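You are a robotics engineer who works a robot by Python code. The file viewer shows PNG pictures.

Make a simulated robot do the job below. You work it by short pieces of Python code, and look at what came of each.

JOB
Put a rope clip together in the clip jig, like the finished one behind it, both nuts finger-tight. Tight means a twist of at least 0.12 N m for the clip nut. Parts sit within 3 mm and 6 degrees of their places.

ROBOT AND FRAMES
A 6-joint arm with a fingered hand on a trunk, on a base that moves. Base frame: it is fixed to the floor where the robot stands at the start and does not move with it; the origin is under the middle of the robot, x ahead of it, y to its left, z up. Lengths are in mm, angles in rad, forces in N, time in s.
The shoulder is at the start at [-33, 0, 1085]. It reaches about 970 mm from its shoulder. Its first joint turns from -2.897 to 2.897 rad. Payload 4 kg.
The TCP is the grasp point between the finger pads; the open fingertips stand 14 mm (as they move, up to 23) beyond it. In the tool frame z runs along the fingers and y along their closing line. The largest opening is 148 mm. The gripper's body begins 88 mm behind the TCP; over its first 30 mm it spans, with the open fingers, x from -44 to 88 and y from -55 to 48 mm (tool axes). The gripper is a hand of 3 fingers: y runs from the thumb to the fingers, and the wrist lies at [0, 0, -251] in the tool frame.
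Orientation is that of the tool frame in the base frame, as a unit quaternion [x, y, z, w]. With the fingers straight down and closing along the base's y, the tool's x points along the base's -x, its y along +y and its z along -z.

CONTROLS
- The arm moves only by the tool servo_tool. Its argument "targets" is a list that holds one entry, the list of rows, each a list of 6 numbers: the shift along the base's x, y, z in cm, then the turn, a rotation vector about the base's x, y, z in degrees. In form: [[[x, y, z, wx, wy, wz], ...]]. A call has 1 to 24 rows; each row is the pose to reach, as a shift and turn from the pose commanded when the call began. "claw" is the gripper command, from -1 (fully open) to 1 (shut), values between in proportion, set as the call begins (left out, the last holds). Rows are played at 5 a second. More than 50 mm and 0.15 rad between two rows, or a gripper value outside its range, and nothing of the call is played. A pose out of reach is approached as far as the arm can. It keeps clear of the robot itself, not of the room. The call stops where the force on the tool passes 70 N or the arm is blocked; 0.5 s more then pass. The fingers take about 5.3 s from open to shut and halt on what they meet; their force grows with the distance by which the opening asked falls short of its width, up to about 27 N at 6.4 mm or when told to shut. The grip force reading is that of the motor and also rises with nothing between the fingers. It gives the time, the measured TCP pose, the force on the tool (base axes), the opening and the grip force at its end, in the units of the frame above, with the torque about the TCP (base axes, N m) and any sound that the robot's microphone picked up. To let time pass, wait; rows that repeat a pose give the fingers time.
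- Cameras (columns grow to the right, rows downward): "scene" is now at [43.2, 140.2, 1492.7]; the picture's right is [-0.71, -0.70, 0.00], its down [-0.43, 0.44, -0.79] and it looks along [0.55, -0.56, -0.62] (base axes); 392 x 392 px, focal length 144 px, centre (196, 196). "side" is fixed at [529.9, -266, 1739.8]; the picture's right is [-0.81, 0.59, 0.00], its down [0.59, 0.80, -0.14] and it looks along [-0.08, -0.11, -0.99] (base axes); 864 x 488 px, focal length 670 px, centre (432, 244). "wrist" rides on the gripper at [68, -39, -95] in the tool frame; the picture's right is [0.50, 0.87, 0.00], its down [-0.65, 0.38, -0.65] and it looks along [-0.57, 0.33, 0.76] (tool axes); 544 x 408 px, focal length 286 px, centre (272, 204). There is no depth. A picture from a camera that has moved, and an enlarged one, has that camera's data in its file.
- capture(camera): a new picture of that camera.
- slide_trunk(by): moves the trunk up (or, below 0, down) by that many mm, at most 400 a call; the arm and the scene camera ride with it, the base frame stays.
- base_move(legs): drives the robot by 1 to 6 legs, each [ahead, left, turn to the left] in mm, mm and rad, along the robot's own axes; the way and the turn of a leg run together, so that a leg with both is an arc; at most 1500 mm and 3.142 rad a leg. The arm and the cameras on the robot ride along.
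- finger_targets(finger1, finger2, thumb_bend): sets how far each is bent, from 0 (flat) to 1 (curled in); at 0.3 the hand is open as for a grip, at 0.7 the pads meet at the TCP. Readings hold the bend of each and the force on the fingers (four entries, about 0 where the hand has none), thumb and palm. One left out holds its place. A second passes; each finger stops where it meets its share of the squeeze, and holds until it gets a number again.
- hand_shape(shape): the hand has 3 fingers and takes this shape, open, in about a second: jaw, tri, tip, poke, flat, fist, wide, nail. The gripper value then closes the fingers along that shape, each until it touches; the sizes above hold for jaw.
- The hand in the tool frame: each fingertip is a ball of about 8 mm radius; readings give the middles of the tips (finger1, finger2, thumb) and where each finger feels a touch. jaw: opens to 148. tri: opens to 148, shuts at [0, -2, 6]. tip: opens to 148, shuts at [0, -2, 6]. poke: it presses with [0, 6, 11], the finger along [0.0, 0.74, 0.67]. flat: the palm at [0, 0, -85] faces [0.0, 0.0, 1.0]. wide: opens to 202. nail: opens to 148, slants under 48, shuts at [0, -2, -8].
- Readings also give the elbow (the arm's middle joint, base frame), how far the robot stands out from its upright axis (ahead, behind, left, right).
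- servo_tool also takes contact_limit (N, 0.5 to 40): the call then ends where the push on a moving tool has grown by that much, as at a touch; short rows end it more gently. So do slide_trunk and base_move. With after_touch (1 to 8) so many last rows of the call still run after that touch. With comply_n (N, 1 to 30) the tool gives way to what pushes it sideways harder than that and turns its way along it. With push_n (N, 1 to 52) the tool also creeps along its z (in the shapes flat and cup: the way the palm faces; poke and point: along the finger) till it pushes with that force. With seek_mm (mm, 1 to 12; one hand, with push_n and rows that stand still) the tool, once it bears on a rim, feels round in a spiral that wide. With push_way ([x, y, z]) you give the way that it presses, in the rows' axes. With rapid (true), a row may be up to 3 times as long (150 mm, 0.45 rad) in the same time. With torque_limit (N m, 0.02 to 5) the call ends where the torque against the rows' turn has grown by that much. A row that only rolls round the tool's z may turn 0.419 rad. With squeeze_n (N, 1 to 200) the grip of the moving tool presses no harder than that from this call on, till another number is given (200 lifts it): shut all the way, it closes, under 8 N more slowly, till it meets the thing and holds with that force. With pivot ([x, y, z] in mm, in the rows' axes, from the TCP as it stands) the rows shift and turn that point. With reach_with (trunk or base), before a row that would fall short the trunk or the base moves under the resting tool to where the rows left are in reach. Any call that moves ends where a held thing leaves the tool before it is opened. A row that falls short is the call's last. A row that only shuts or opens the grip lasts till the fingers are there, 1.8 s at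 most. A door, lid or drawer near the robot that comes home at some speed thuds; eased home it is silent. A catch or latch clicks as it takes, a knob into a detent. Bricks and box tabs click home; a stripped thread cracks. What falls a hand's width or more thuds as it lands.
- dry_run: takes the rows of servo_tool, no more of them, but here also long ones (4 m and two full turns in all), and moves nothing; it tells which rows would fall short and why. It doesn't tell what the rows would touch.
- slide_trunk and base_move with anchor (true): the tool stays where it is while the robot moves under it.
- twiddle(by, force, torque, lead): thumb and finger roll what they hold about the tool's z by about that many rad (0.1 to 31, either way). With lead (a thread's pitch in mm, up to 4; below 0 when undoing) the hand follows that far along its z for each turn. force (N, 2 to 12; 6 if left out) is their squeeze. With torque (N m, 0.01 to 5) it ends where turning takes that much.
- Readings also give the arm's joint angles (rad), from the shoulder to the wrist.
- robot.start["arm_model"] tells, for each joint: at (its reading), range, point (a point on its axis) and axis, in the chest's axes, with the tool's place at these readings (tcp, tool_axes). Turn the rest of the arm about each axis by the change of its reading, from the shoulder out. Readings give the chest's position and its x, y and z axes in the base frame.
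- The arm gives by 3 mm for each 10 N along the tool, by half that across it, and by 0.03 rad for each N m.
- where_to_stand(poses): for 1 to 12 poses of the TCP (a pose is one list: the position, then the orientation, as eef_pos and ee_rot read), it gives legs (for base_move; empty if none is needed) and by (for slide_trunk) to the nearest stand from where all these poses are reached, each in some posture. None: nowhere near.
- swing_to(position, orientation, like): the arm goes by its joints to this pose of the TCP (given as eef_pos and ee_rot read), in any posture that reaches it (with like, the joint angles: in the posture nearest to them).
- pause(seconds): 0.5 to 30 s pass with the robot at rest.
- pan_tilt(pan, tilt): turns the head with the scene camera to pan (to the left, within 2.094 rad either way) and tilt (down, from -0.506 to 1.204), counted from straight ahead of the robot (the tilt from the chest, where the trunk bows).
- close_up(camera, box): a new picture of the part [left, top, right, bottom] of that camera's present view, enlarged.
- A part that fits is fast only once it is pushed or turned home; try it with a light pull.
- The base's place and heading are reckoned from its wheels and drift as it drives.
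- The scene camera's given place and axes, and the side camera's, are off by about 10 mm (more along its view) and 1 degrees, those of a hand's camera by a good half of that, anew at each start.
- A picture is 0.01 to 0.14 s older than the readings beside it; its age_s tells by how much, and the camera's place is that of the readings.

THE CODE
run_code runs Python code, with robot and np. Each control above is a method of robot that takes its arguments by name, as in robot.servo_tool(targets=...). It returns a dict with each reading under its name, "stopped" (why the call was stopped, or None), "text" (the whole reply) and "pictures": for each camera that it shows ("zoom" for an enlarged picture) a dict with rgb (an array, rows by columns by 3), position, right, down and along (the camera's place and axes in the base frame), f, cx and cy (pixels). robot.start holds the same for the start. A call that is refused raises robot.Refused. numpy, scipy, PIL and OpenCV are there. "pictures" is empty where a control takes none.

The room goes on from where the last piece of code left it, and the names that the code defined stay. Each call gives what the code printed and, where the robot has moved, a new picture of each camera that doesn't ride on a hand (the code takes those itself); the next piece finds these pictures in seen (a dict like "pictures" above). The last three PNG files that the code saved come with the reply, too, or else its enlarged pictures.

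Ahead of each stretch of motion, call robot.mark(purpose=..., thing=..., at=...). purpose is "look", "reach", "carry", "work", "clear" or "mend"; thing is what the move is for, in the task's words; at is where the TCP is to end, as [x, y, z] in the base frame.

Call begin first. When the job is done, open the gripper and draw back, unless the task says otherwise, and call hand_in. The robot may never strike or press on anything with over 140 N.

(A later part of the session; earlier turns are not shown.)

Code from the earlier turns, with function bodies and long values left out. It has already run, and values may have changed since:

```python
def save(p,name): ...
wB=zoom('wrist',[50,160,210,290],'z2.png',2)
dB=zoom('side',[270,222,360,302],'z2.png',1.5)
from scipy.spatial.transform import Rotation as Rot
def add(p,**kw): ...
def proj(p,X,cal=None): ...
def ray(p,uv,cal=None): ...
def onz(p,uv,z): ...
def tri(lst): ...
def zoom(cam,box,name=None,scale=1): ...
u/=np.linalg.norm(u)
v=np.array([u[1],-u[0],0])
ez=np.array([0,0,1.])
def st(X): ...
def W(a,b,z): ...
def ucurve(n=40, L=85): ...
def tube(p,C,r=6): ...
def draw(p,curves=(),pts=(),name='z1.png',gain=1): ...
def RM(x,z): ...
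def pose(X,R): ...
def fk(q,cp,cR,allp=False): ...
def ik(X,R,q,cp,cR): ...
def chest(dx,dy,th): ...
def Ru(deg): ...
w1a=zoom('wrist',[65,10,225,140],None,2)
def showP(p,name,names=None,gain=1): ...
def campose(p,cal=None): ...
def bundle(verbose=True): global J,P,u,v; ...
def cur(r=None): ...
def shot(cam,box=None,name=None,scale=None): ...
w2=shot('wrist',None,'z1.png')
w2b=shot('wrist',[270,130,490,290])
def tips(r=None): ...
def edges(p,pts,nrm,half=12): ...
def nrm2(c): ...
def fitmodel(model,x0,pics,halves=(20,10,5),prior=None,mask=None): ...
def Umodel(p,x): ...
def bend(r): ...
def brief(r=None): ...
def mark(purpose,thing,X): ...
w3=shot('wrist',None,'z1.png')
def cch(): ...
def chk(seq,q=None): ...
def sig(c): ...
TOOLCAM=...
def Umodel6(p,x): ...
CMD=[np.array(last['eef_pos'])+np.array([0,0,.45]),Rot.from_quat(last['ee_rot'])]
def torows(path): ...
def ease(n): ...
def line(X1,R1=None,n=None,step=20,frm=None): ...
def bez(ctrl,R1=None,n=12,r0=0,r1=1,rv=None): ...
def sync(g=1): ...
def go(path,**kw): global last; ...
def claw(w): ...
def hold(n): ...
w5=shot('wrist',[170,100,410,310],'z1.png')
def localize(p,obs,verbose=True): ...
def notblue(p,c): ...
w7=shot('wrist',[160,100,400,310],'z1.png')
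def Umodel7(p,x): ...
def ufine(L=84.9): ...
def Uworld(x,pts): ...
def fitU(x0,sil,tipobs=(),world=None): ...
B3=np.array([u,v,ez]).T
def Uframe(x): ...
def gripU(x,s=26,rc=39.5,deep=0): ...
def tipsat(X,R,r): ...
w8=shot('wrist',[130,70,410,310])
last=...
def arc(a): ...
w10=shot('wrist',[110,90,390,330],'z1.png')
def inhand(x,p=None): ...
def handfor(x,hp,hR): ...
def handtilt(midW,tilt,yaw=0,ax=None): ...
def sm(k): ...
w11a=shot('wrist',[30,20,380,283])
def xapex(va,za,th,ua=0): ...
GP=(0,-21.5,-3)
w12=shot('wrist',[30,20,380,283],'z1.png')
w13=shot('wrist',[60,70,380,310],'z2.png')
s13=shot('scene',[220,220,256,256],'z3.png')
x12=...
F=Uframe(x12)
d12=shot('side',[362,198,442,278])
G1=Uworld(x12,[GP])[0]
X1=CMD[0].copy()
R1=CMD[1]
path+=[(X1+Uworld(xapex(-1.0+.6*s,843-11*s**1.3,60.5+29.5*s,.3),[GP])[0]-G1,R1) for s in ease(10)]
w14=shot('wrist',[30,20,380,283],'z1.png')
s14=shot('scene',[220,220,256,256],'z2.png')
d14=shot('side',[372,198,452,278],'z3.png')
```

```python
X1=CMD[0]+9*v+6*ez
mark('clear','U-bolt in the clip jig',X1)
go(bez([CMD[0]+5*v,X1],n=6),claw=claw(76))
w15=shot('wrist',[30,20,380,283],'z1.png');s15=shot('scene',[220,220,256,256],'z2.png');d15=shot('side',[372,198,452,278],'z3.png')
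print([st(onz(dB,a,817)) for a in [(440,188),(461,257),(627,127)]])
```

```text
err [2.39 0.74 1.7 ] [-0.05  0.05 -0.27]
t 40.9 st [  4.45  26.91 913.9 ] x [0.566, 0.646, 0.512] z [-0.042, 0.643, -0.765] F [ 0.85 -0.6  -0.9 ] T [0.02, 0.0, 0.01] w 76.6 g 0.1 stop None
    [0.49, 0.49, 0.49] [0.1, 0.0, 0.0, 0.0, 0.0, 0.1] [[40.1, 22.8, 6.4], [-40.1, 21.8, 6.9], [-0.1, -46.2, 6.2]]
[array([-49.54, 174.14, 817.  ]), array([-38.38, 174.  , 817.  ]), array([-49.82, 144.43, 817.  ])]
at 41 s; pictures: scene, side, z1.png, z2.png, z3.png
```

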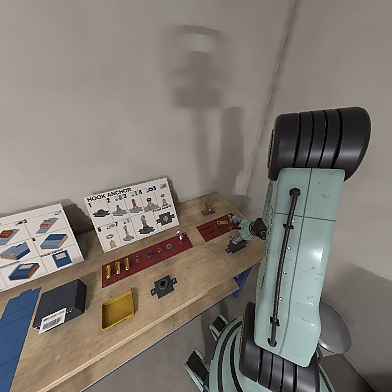

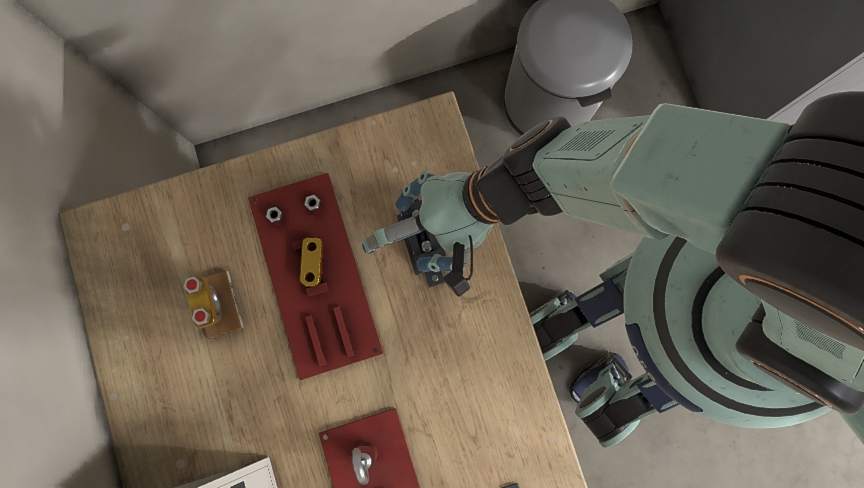

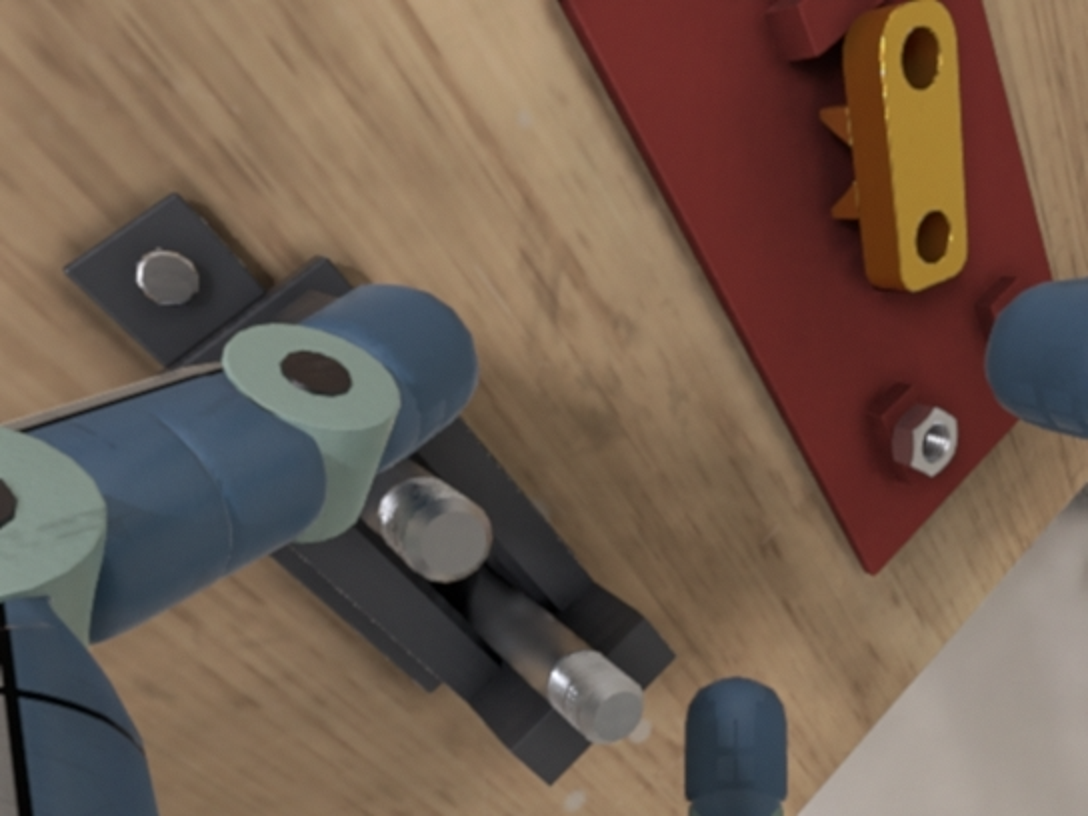

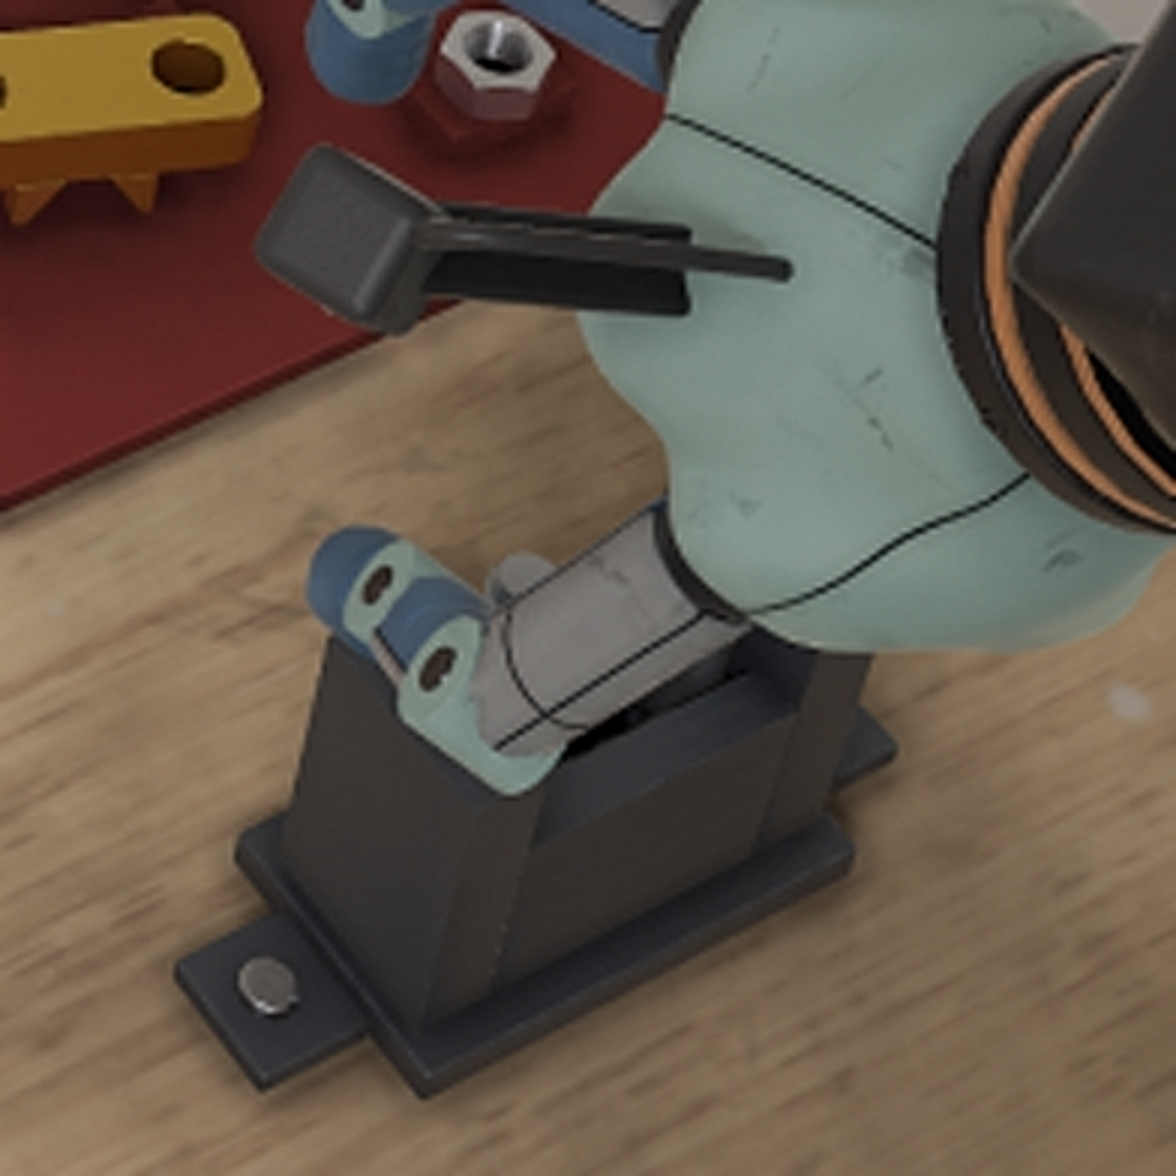

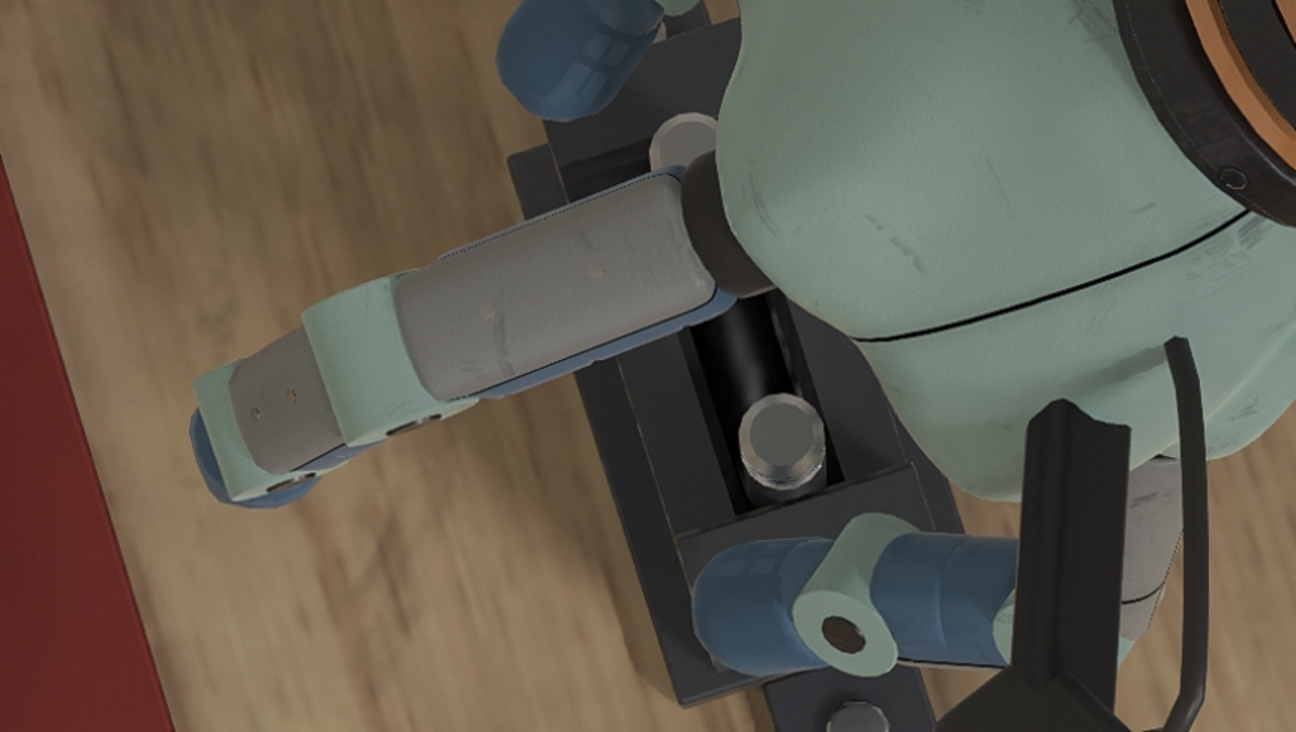

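```python
localize(w15,[(w15,k,uv) for k,uv in dict(sL=(169,277),hL=(921,57),hR=(934,237),mRn=(872,575),nn=(936,441),Ron=(551,785),Rin=(512,751),Rof=(675,657)).items()])
print(st(tri([(w15,(453,544)),(d15,(782,432))])),st(tri([(w15,(617,716)),(d15,(692,151))])))
SC=(P['hL']+P['hR'])/2;sx=P['hL']-P['hR'];sx[2]=0;sx/=np.linalg.norm(sx);RS=RM(sx,-ez);sy=RS.apply([0,1,0])
XS=SC+8.5*sy;XS[2]=830.8;print(st(XS),B3.T@sy)
path=bez([CMD[0]+20*v+22*ez,XS+100*ez-30*v,XS+60*ez,XS+24*ez],RS,n=16,r0=.08,r1=.92)
chk(path[1::2]);d=robot.dry_run(targets=[torows(path)])['text'];print(d)
if d.startswith('every row'):
    mark('reach','saddle of the rope clip',XS)
    go(path,claw=claw(49))
    w16=shot('wrist',[120,60,420,290]);s16=shot('scene',[205,208,255,258]);d16=shot('side',[372,198,452,278],'z3.png')
    showP(w16,'z1.png');showP(s16,'z2.png')
```

```text
loc [-2.13 -1.02  0.68 -1.28 -0.11  0.91] [ 0.02  0.27 -0.16  0.61 -0.53 -0.35  1.59  0.25  0.01  1.   -0.38  0.09 -1.37 -0.8   0.85 -0.87]
[ 22.03  -0.66 889.65] [-19.72  -0.73 890.16]
[-16.33 163.22 830.8 ] [-0.34  0.94  0.  ]
   [  3.66  36.15 920.13] [ 1.16  0.27  0.    2.45  1.86  0.62 -1.59] 0.0 wrist-trunk 328 OK
   [  0.59  55.72 924.88] [ 1.11  0.26  0.    2.34  1.6   0.54 -1.35] 0.0 wrist-trunk 361 OK
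   [ -4.47  83.98 924.27] [ 1.04  0.3   0.    2.19  1.21  0.49 -1.  ] 0.0 wrist-trunk 410 OK
   [ -9.84 114.37 916.27] [ 0.97  0.38  0.    2.    0.79  0.53 -0.64] 0.0 wrist-trunk 464 OK
   [-13.79 139.49 901.69] [ 0.91  0.48  0.    1.83  0.49  0.62 -0.42] 0.0 wrist-trunk 514 OK
   [-15.74 155.16 883.82] [ 0.85  0.57  0.    1.69  0.3   0.72 -0.31] 0.0 wrist-trunk 552 OK
   [-16.28 161.89 866.97] [ 0.82  0.64  0.    1.59  0.19  0.79 -0.26] 0.0 wrist-trunk 576 OK
   [-16.33 163.22 854.8 ] [ 0.81  0.67  0.    1.57  0.17  0.79 -0.26] 0.0 wrist-trunk 581 OK
every row is in reach
fingertips at the last pose, as now bent (base frame): [[655.0, -443.0, 848.0], [605.0, -506.0, 848.0], [576.0, -432.0, 848.0]]
err [-2.73 -2.07 -2.7 ] [-0.21 -0.1   0.1 ]
t 44.4 st [-19.06 161.15 852.1 ] x [0.941, 0.339, -0.002] z [-0.003, 0.003, -1.0] F [ 0.6   0.54 -0.6 ] T [0.03, -0.01, -0.02] w 47.5 g 0.0 stop None
    [0.57, 0.57, 0.57] [0.0, 0.1, 0.0, 0.0, 0.0, 0.0] [[28.2, 15.7, 5.9], [-28.1, 15.4, 6.2], [-0.3, -32.9, 5.8]]
z1.png [('hL', (568, 203)), ('hR', (418, 447)), ('mRf', (689, 753)), ('mRn', (170, 699)), ('msR', (667, 736)), ('nf', (596, 695)), ('nn', (303, 663))]
z2.png [('Lif', (639, 720)), ('Lin', (743, 843)), ('Lof', (591, 742)), ('Lon', (696, 868)), ('Rif', (840, 621)), ('Rin', (949, 738)), ('Rof', (885, 599)), ('Ron', (995, 715)), ('bLn', (663, 1060)), ('fRf', (120, 395)), ('fRn', (136, 416)), ('hL', (331, 347)), ('hR', (488, 331)), ('mLn', (22, 795)), ('mRf', (613, 115)), ('mRn', (895, 393)), ('msL', (33, 754)), ('msR', (609, 136)), ('nRn', (220, 526)), ('nf', (580, 184)), ('nn', (712, 318)), ('sL', (546, 991)), ('sR', (939, 790)), ('slRf', (843, 707)), ('slRn', (896, 762)), ('wRn', (926, 796))]
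at 44 s; pictures: scene, side, z3.png, z1.png, z2.png
```

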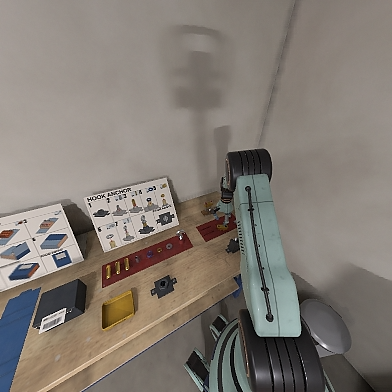

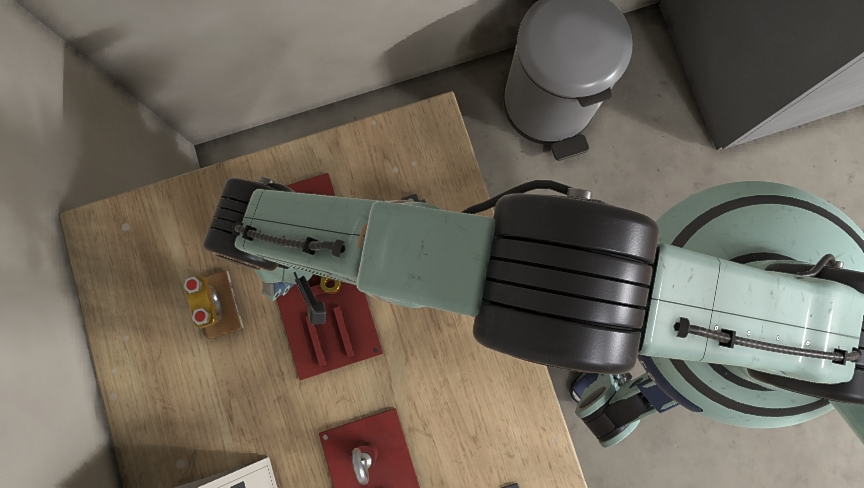

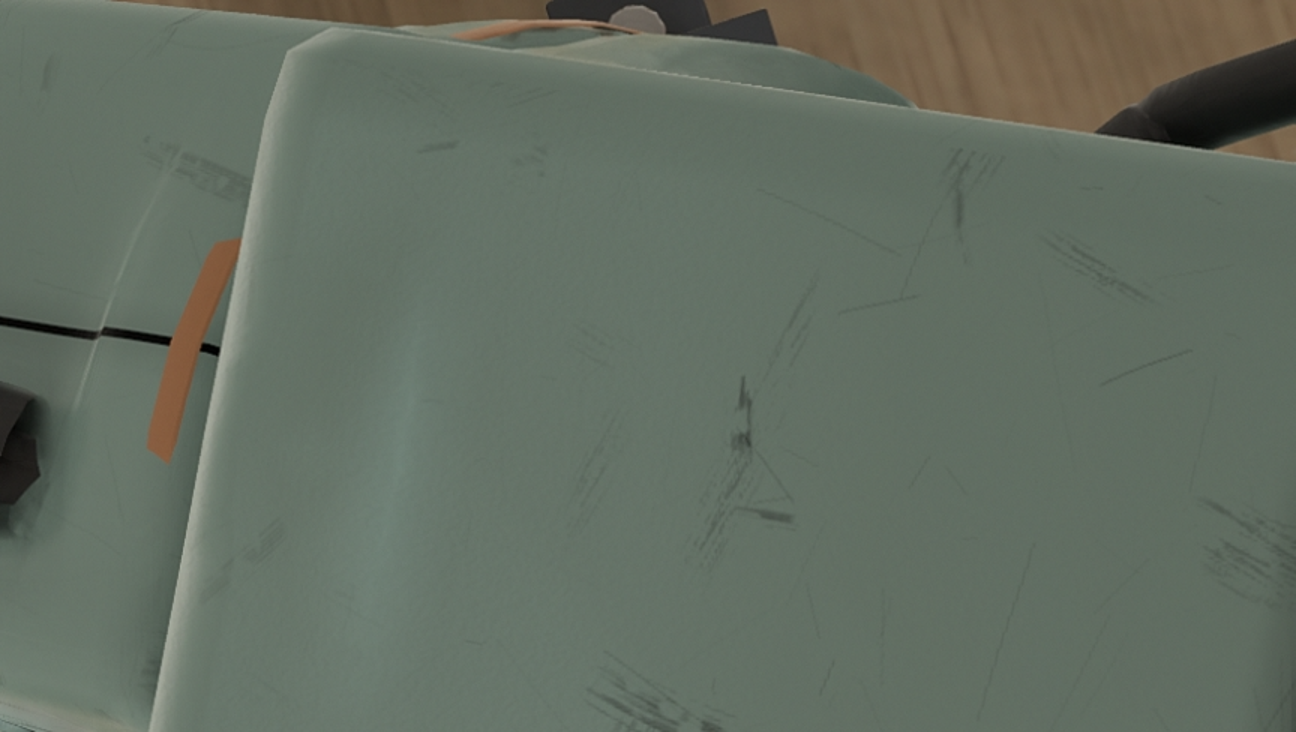

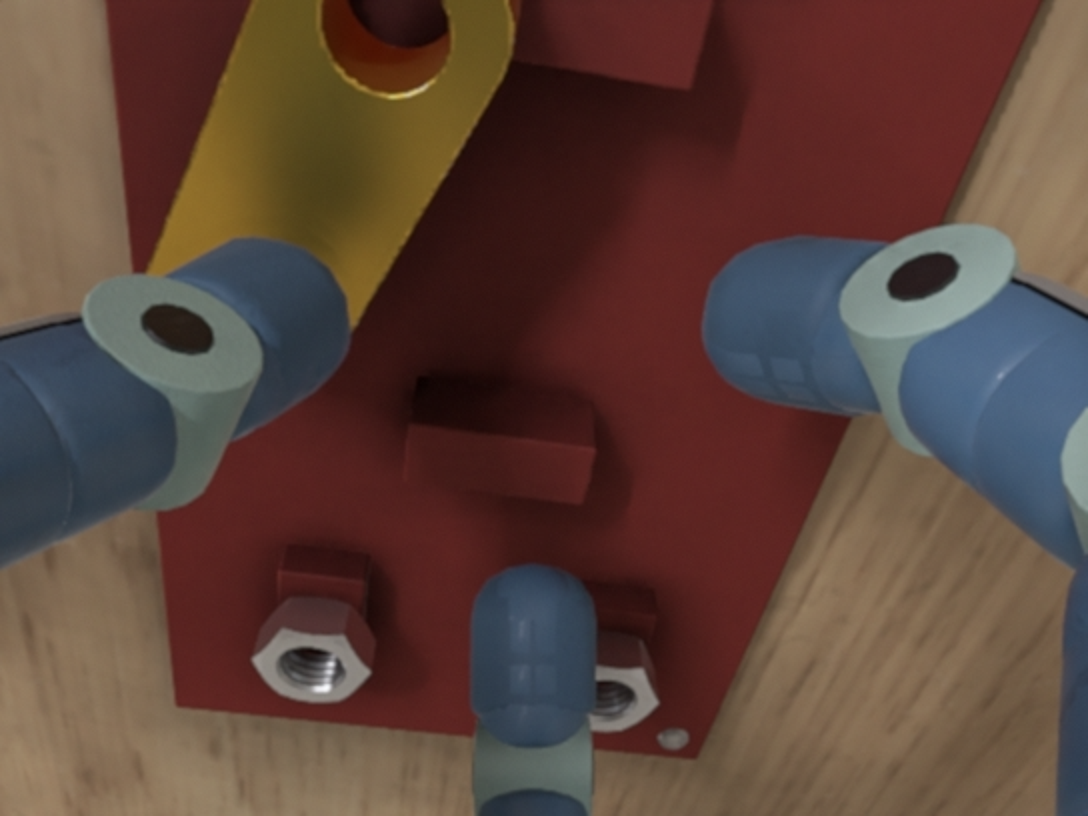

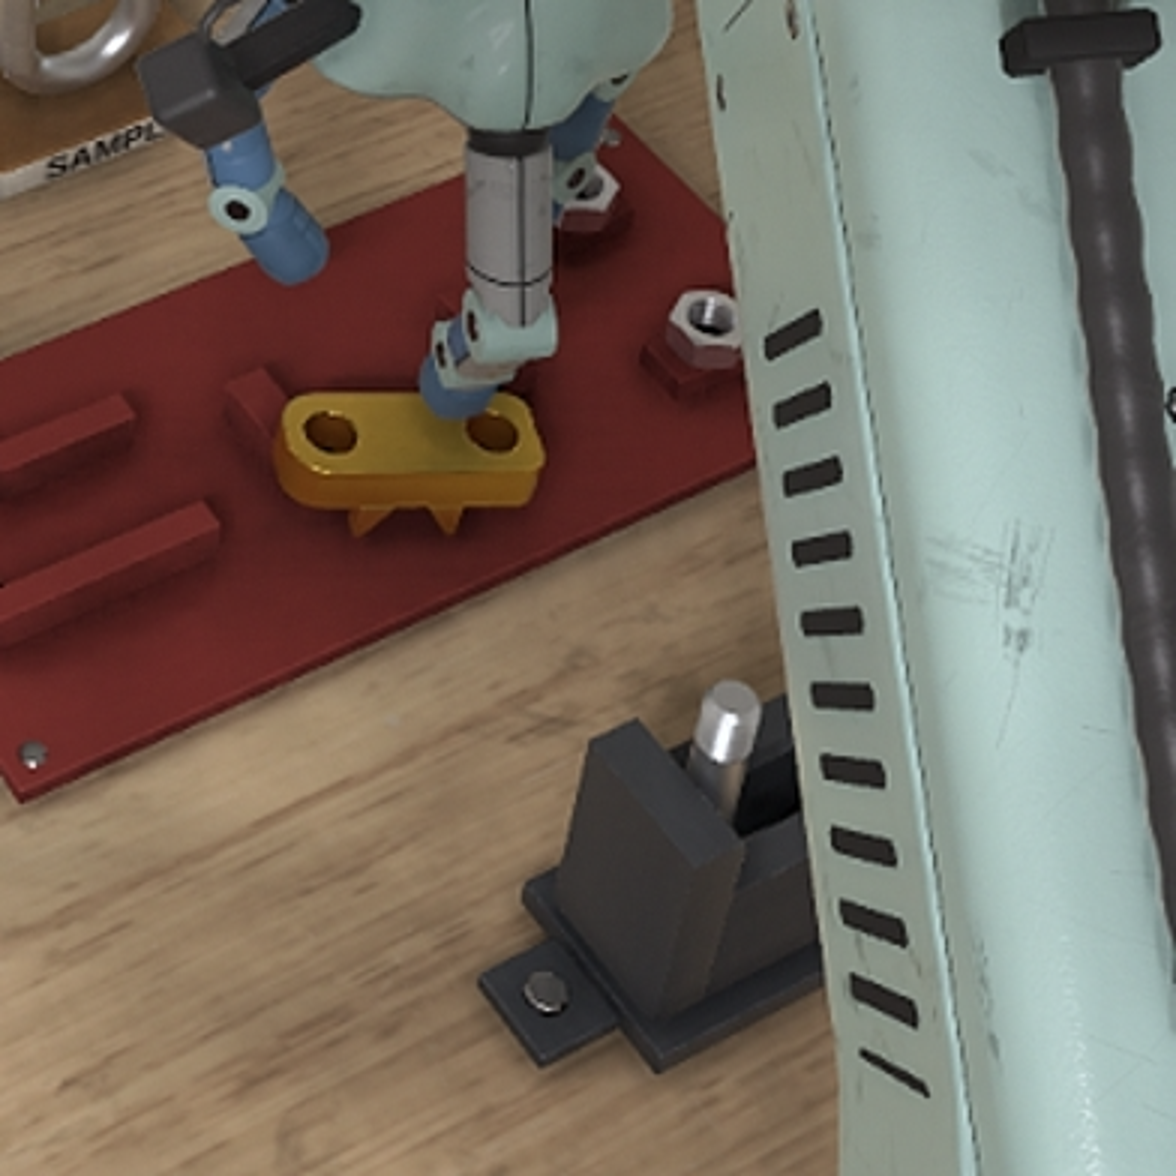

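```python
w16b=shot('wrist',[90,0,390,225],'z1.png');s16b=shot('scene',[208,214,238,244],'z2.png');d16=shot('side',[292,238,372,318],'z3.png')
localize(w16,[(w16,k,uv) for k,uv in dict(mRf=(696,758),mRn=(176,705),msR=(674,740),nn=(311,667)).items()])
localize(s16,[(s16,k,uv) for k,uv in dict(msL=(33,754),Lof=(591,742),Lon=(696,868),sL=(546,991),nn=(711,316),nRn=(220,526)).items()])
print(st(onz(s16,(330,432),831)),st(onz(s16,(492,432),831)),st(onz(w16,(385,25),831)))
print(proj(s16b,onz(s16,(330,432),831)),proj(s16b,onz(s16,(492,432),831)))
```

```text
loc [-1.05 -0.37  0.27  0.84 -0.79  0.43] [-0.08 -0.41  0.15 -0.8  -0.16  0.23 -0.22  0.71]
loc [ 0.01 -0.26  0.24 -0.17  0.14  0.36] [-0.4   0.09  0.02 -0.21 -0.22 -0.69  0.38 -0.    0.33  1.3  -0.07 -0.4 ]
[ 22.61 138.79 831.  ] [-13.43 119.94 831.  ] [ 22.63 138.45 831.  ]
[432.73 485.47] [702.73 485.48]
at 44 s; pictures: z1.png, z2.png, z3.png
```

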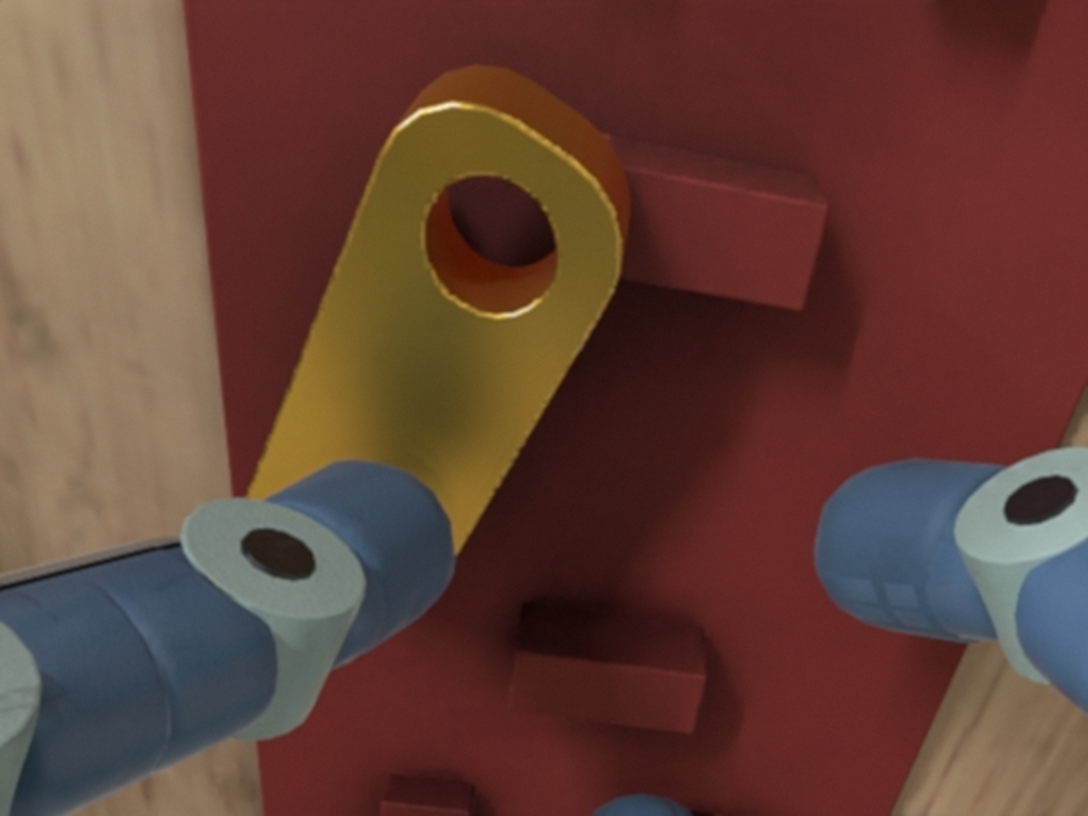

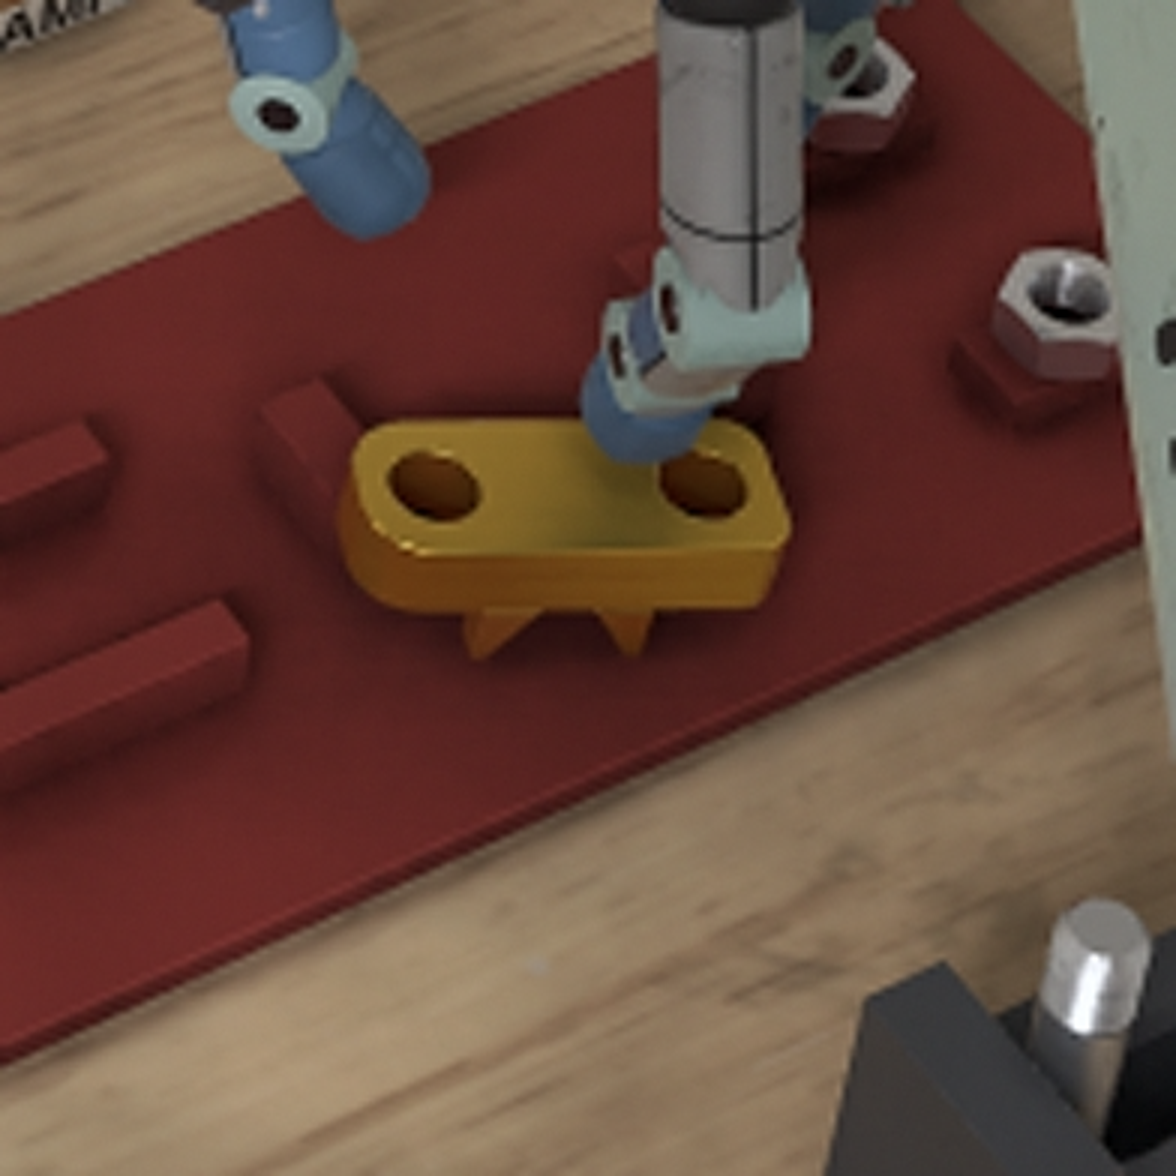

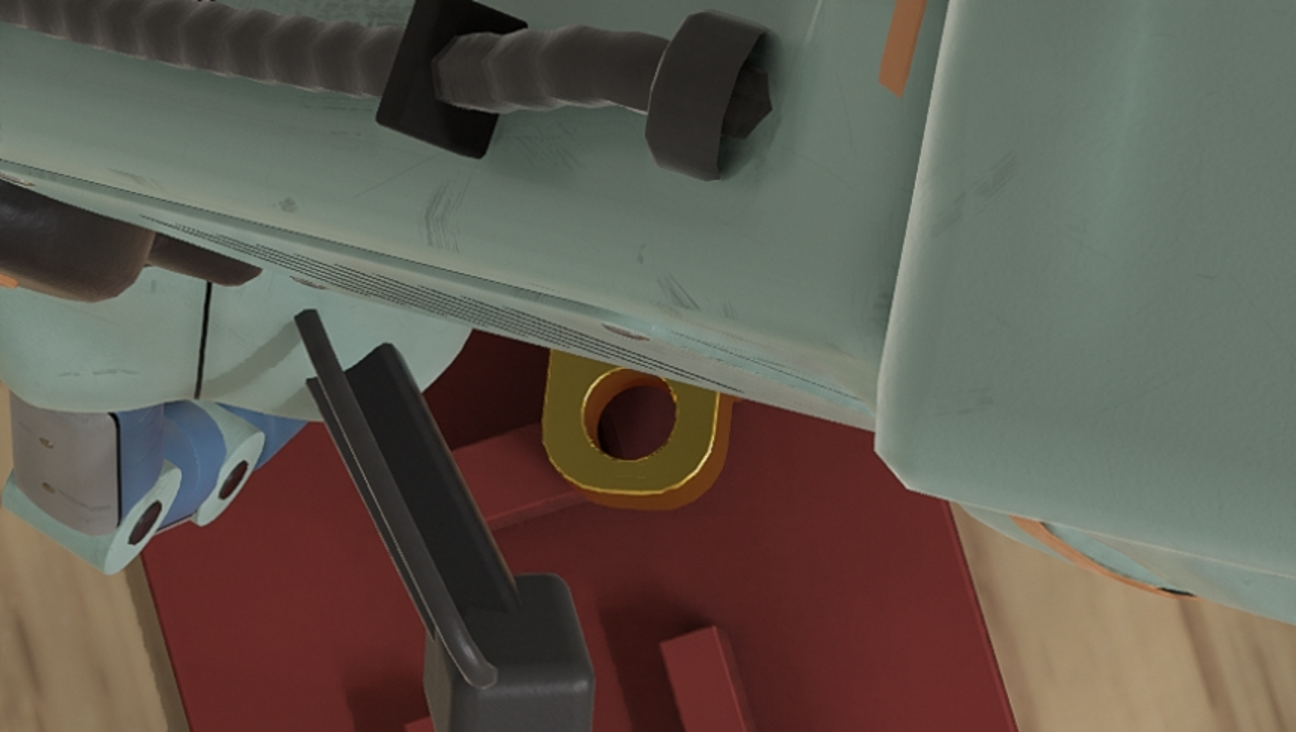

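```python
def rrect(a,b,rc,n=8):
    pts=[]
    for k,(sx_,sy_) in enumerate([(1,1),(-1,1),(-1,-1),(1,-1)]):
        for t in np.linspace(0,np.pi/2,n)+k*np.pi/2: pts.append((sx_*(a-rc)+rc*np.cos(t),sy_*(b-rc)+rc*np.sin(t),0))
    pts=np.array(pts+[pts[0]]);d=np.r_[0,np.cumsum(np.linalg.norm(np.diff(pts,axis=0),axis=1))];s=np.linspace(0,d[-1],90)
    return np.stack([np.interp(s,d,pts[:,i]) for i in range(3)],1)
def circ(cx,cy,r,z=0,n=30): t=np.linspace(0,2*np.pi,n);return np.stack([cx+r*np.cos(t),cy+r*np.sin(t),z+0*t],1)
SD=[33,13,8,7]
def Smodel(p,x):
    d=x[6:] if len(x)>6 else SD
    return [proj(p,Uworld(x,c)) for c in (rrect(*d[:3]),circ(20.9,0,d[3]),circ(-20.9,0,d[3]))]
xs0=fitmodel(Smodel,[-13.4,155.2,831,19.9,0,0]+SD,[dB,w1a,w2b,wB],halves=(10,6,4),prior=[2,2,2,3,3,3,2,2,3,1]);SD=list(xs0[6:])
print(st(tri([(w16b,(491,244)),(d16,(629,414)),(s16b,(433,485))])))
xs1=fitmodel(Smodel,[4.2,129.2,831,27,0,0],[w16b,s16b],halves=(16,10,6,4),prior=[2,2,2,3,4,4],mask=notblue)
draw(w16b,Smodel(w16b,xs1),name='z1.png');draw(s16b,Smodel(s16b,xs1),name='z2.png');draw(d16,Smodel(d16,xs1),name='z3.png')
print([st(onz(w16b,a,817.3)) for a in [(826,204),(801,310)]])
```

```text
fit [-13.28 155.08 831.07  19.93   0.5    0.11  32.82  12.97   7.32   6.74] median res 0.5138624271103551
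[ 22.76 138.47 831.37]
fit [  2.96 130.73 828.7   22.1    0.67  -5.73] median res 0.5153874654807538
[array([ 29.36, 174.17, 817.3 ]), array([ 17.58, 174.43, 817.3 ])]
at 44 s; pictures: z1.png, z2.png, z3.png
```

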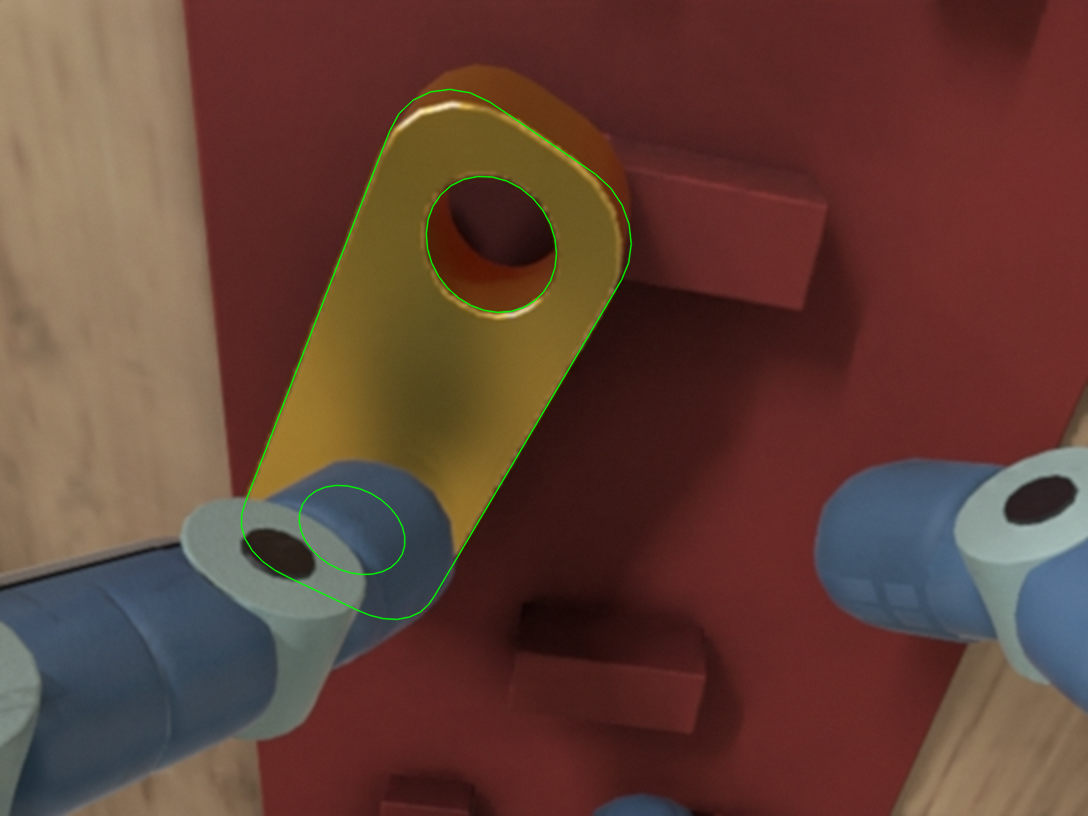

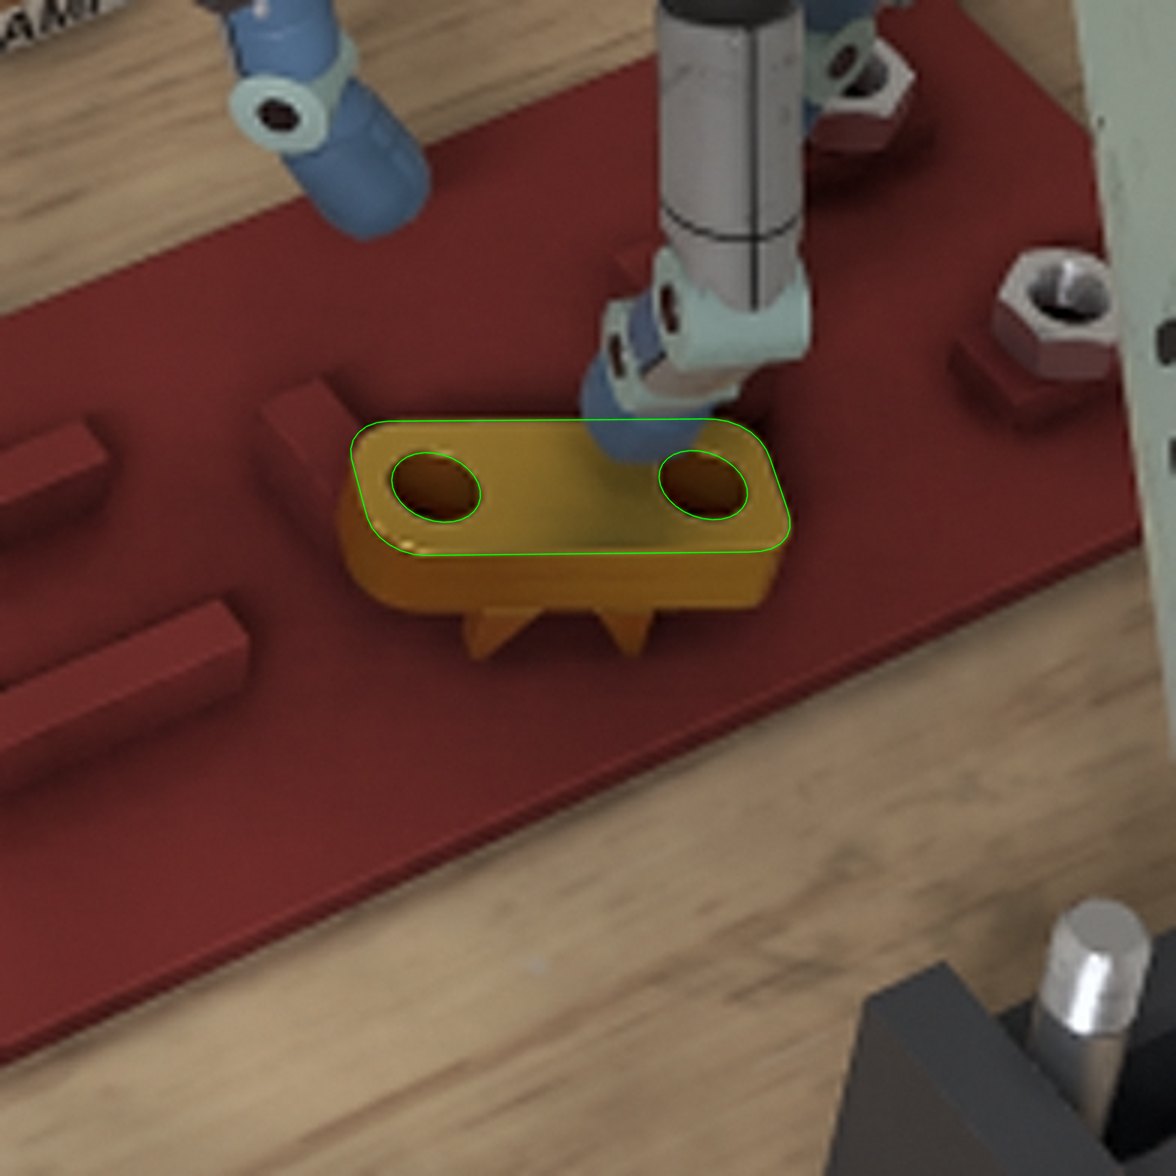

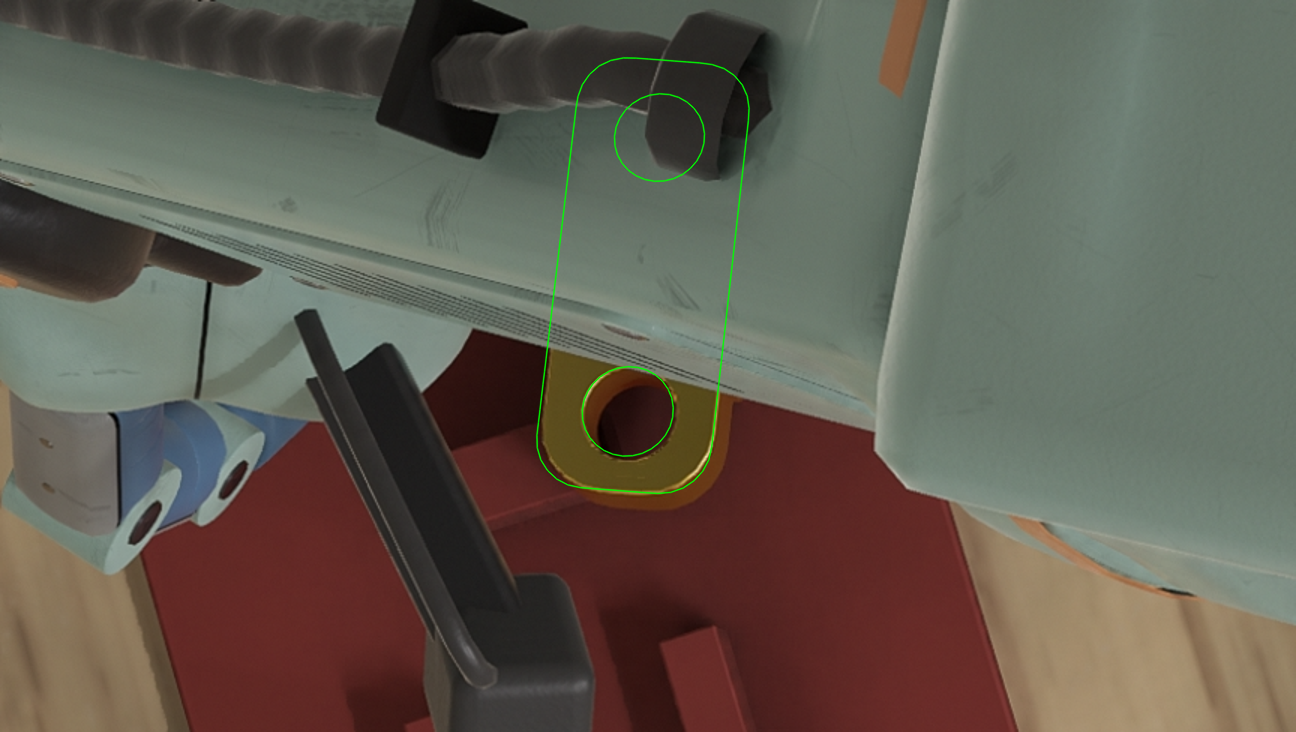

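```python
def vis_pose(p):
    c,R=campose(p);ct,Rt=campose(TOOLCAM);Rh=Rot.from_matrix(R@np.linalg.inv(Rt));return c-Rh.apply(ct),Rh
def fkpose():
    X,R=fk(np.array(last['joint angles']),*cch());return X,Rot.from_matrix(R)
for p in (w2,w3,w5,w7,w8,w10,w11a,w12,w14,w15,w16):
    X,R=vis_pose(p);print(p['shot'],B3.T@(X-p['X']),np.degrees((R*p['R'].inv()).as_rotvec()))
print(st(vis_pose(w16)[0]),st(cur()[0]),st(fkpose()[0]))
CMD[0]=(vis_pose(w16)[0]+cur()[0])/2
def go(path,**kw):
    global last
    last=robot.servo_tool(targets=[torows(path)],**kw);CMD[:]=[np.array(path[-1][0]),path[-1][1]]
    err=np.array(last['eef_pos'])-CMD[0];print('err',np.array([u,v,ez])@err,np.degrees((cur()[1]*CMD[1].inv()).as_rotvec()))
    sync(1 if (last['stopped'] or np.linalg.norm(err)>5 or 'push_n' in kw) else .15);brief();return last
F=Uframe(xs1);RS=RM(F[:,0],-F[:,2]);XS=Uworld(xs1,[(0,8.5,0)])[0];print(st(XS))
mark('reach','saddle of the rope clip',XS)
go(bez([XS+22*F[:,2],XS+22*F[:,2],XS+12*F[:,2]],RS,n=8,r1=.8))
w17=shot('wrist',[120,60,420,290]);draw(w17,Smodel(w17,xs1),name='z1.png')
```

```text
wrist@7.4 [-0.38  0.18  0.02] [-0.17 -0.09 -0.02]
wrist@10.5 [0.58 0.36 0.23] [-0.   -0.06  0.05]
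wrist@16.8 [-0.56 -1.33 -0.1 ] [-0.23  0.15 -0.15]
wrist@21.7 [-0.86  1.2   0.41] [ 0.01  0.12 -0.08]
wrist@24.7 [-0.44  0.68  0.12] [ 0.05 -0.07 -0.13]
wrist@29.7 [ 0.91 -1.13 -0.27] [-0.15 -0.01 -0.09]
wrist@34.0 [ 1.05 -2.87 -1.24] [-0.04 -0.11 -0.17]
wrist@36.8 [ 2.82 -3.4  -0.53] [-0.15 -0.01 -0.18]
wrist@39.3 [ 2.1  -1.81 -0.7 ] [-0.11  0.   -0.34]
wrist@40.9 [ 1.62 -2.45 -1.1 ] [-0.06  0.17 -0.3 ]
wrist@44.4 [ 0.64 -0.57  0.62] [ 0.22  0.14 -0.19]
[-18.42 160.58 852.72] [-19.06 161.15 852.1 ] [-19.28 160.37 851.62]
[ -0.24 138.6  828.8 ]
err [0.41 2.35 1.36] [ 0.02  0.12 -0.45]
t 46.3 st [ -0.88 140.37 842.1 ] x [0.919, 0.381, 0.099] z [0.087, 0.047, -0.995] F [-0.28  0.09  0.8 ] T [0.0, -0.01, 0.02] w 47.5 g 0.1 stop None
    [0.57, 0.57, 0.57] [0.1, 0.0, 0.0, 0.0, 0.1, 0.0] [[28.2, 15.7, 5.9], [-28.1, 15.4, 6.2], [-0.3, -32.9, 5.8]]
at 46 s; pictures: scene, side, z1.png
```

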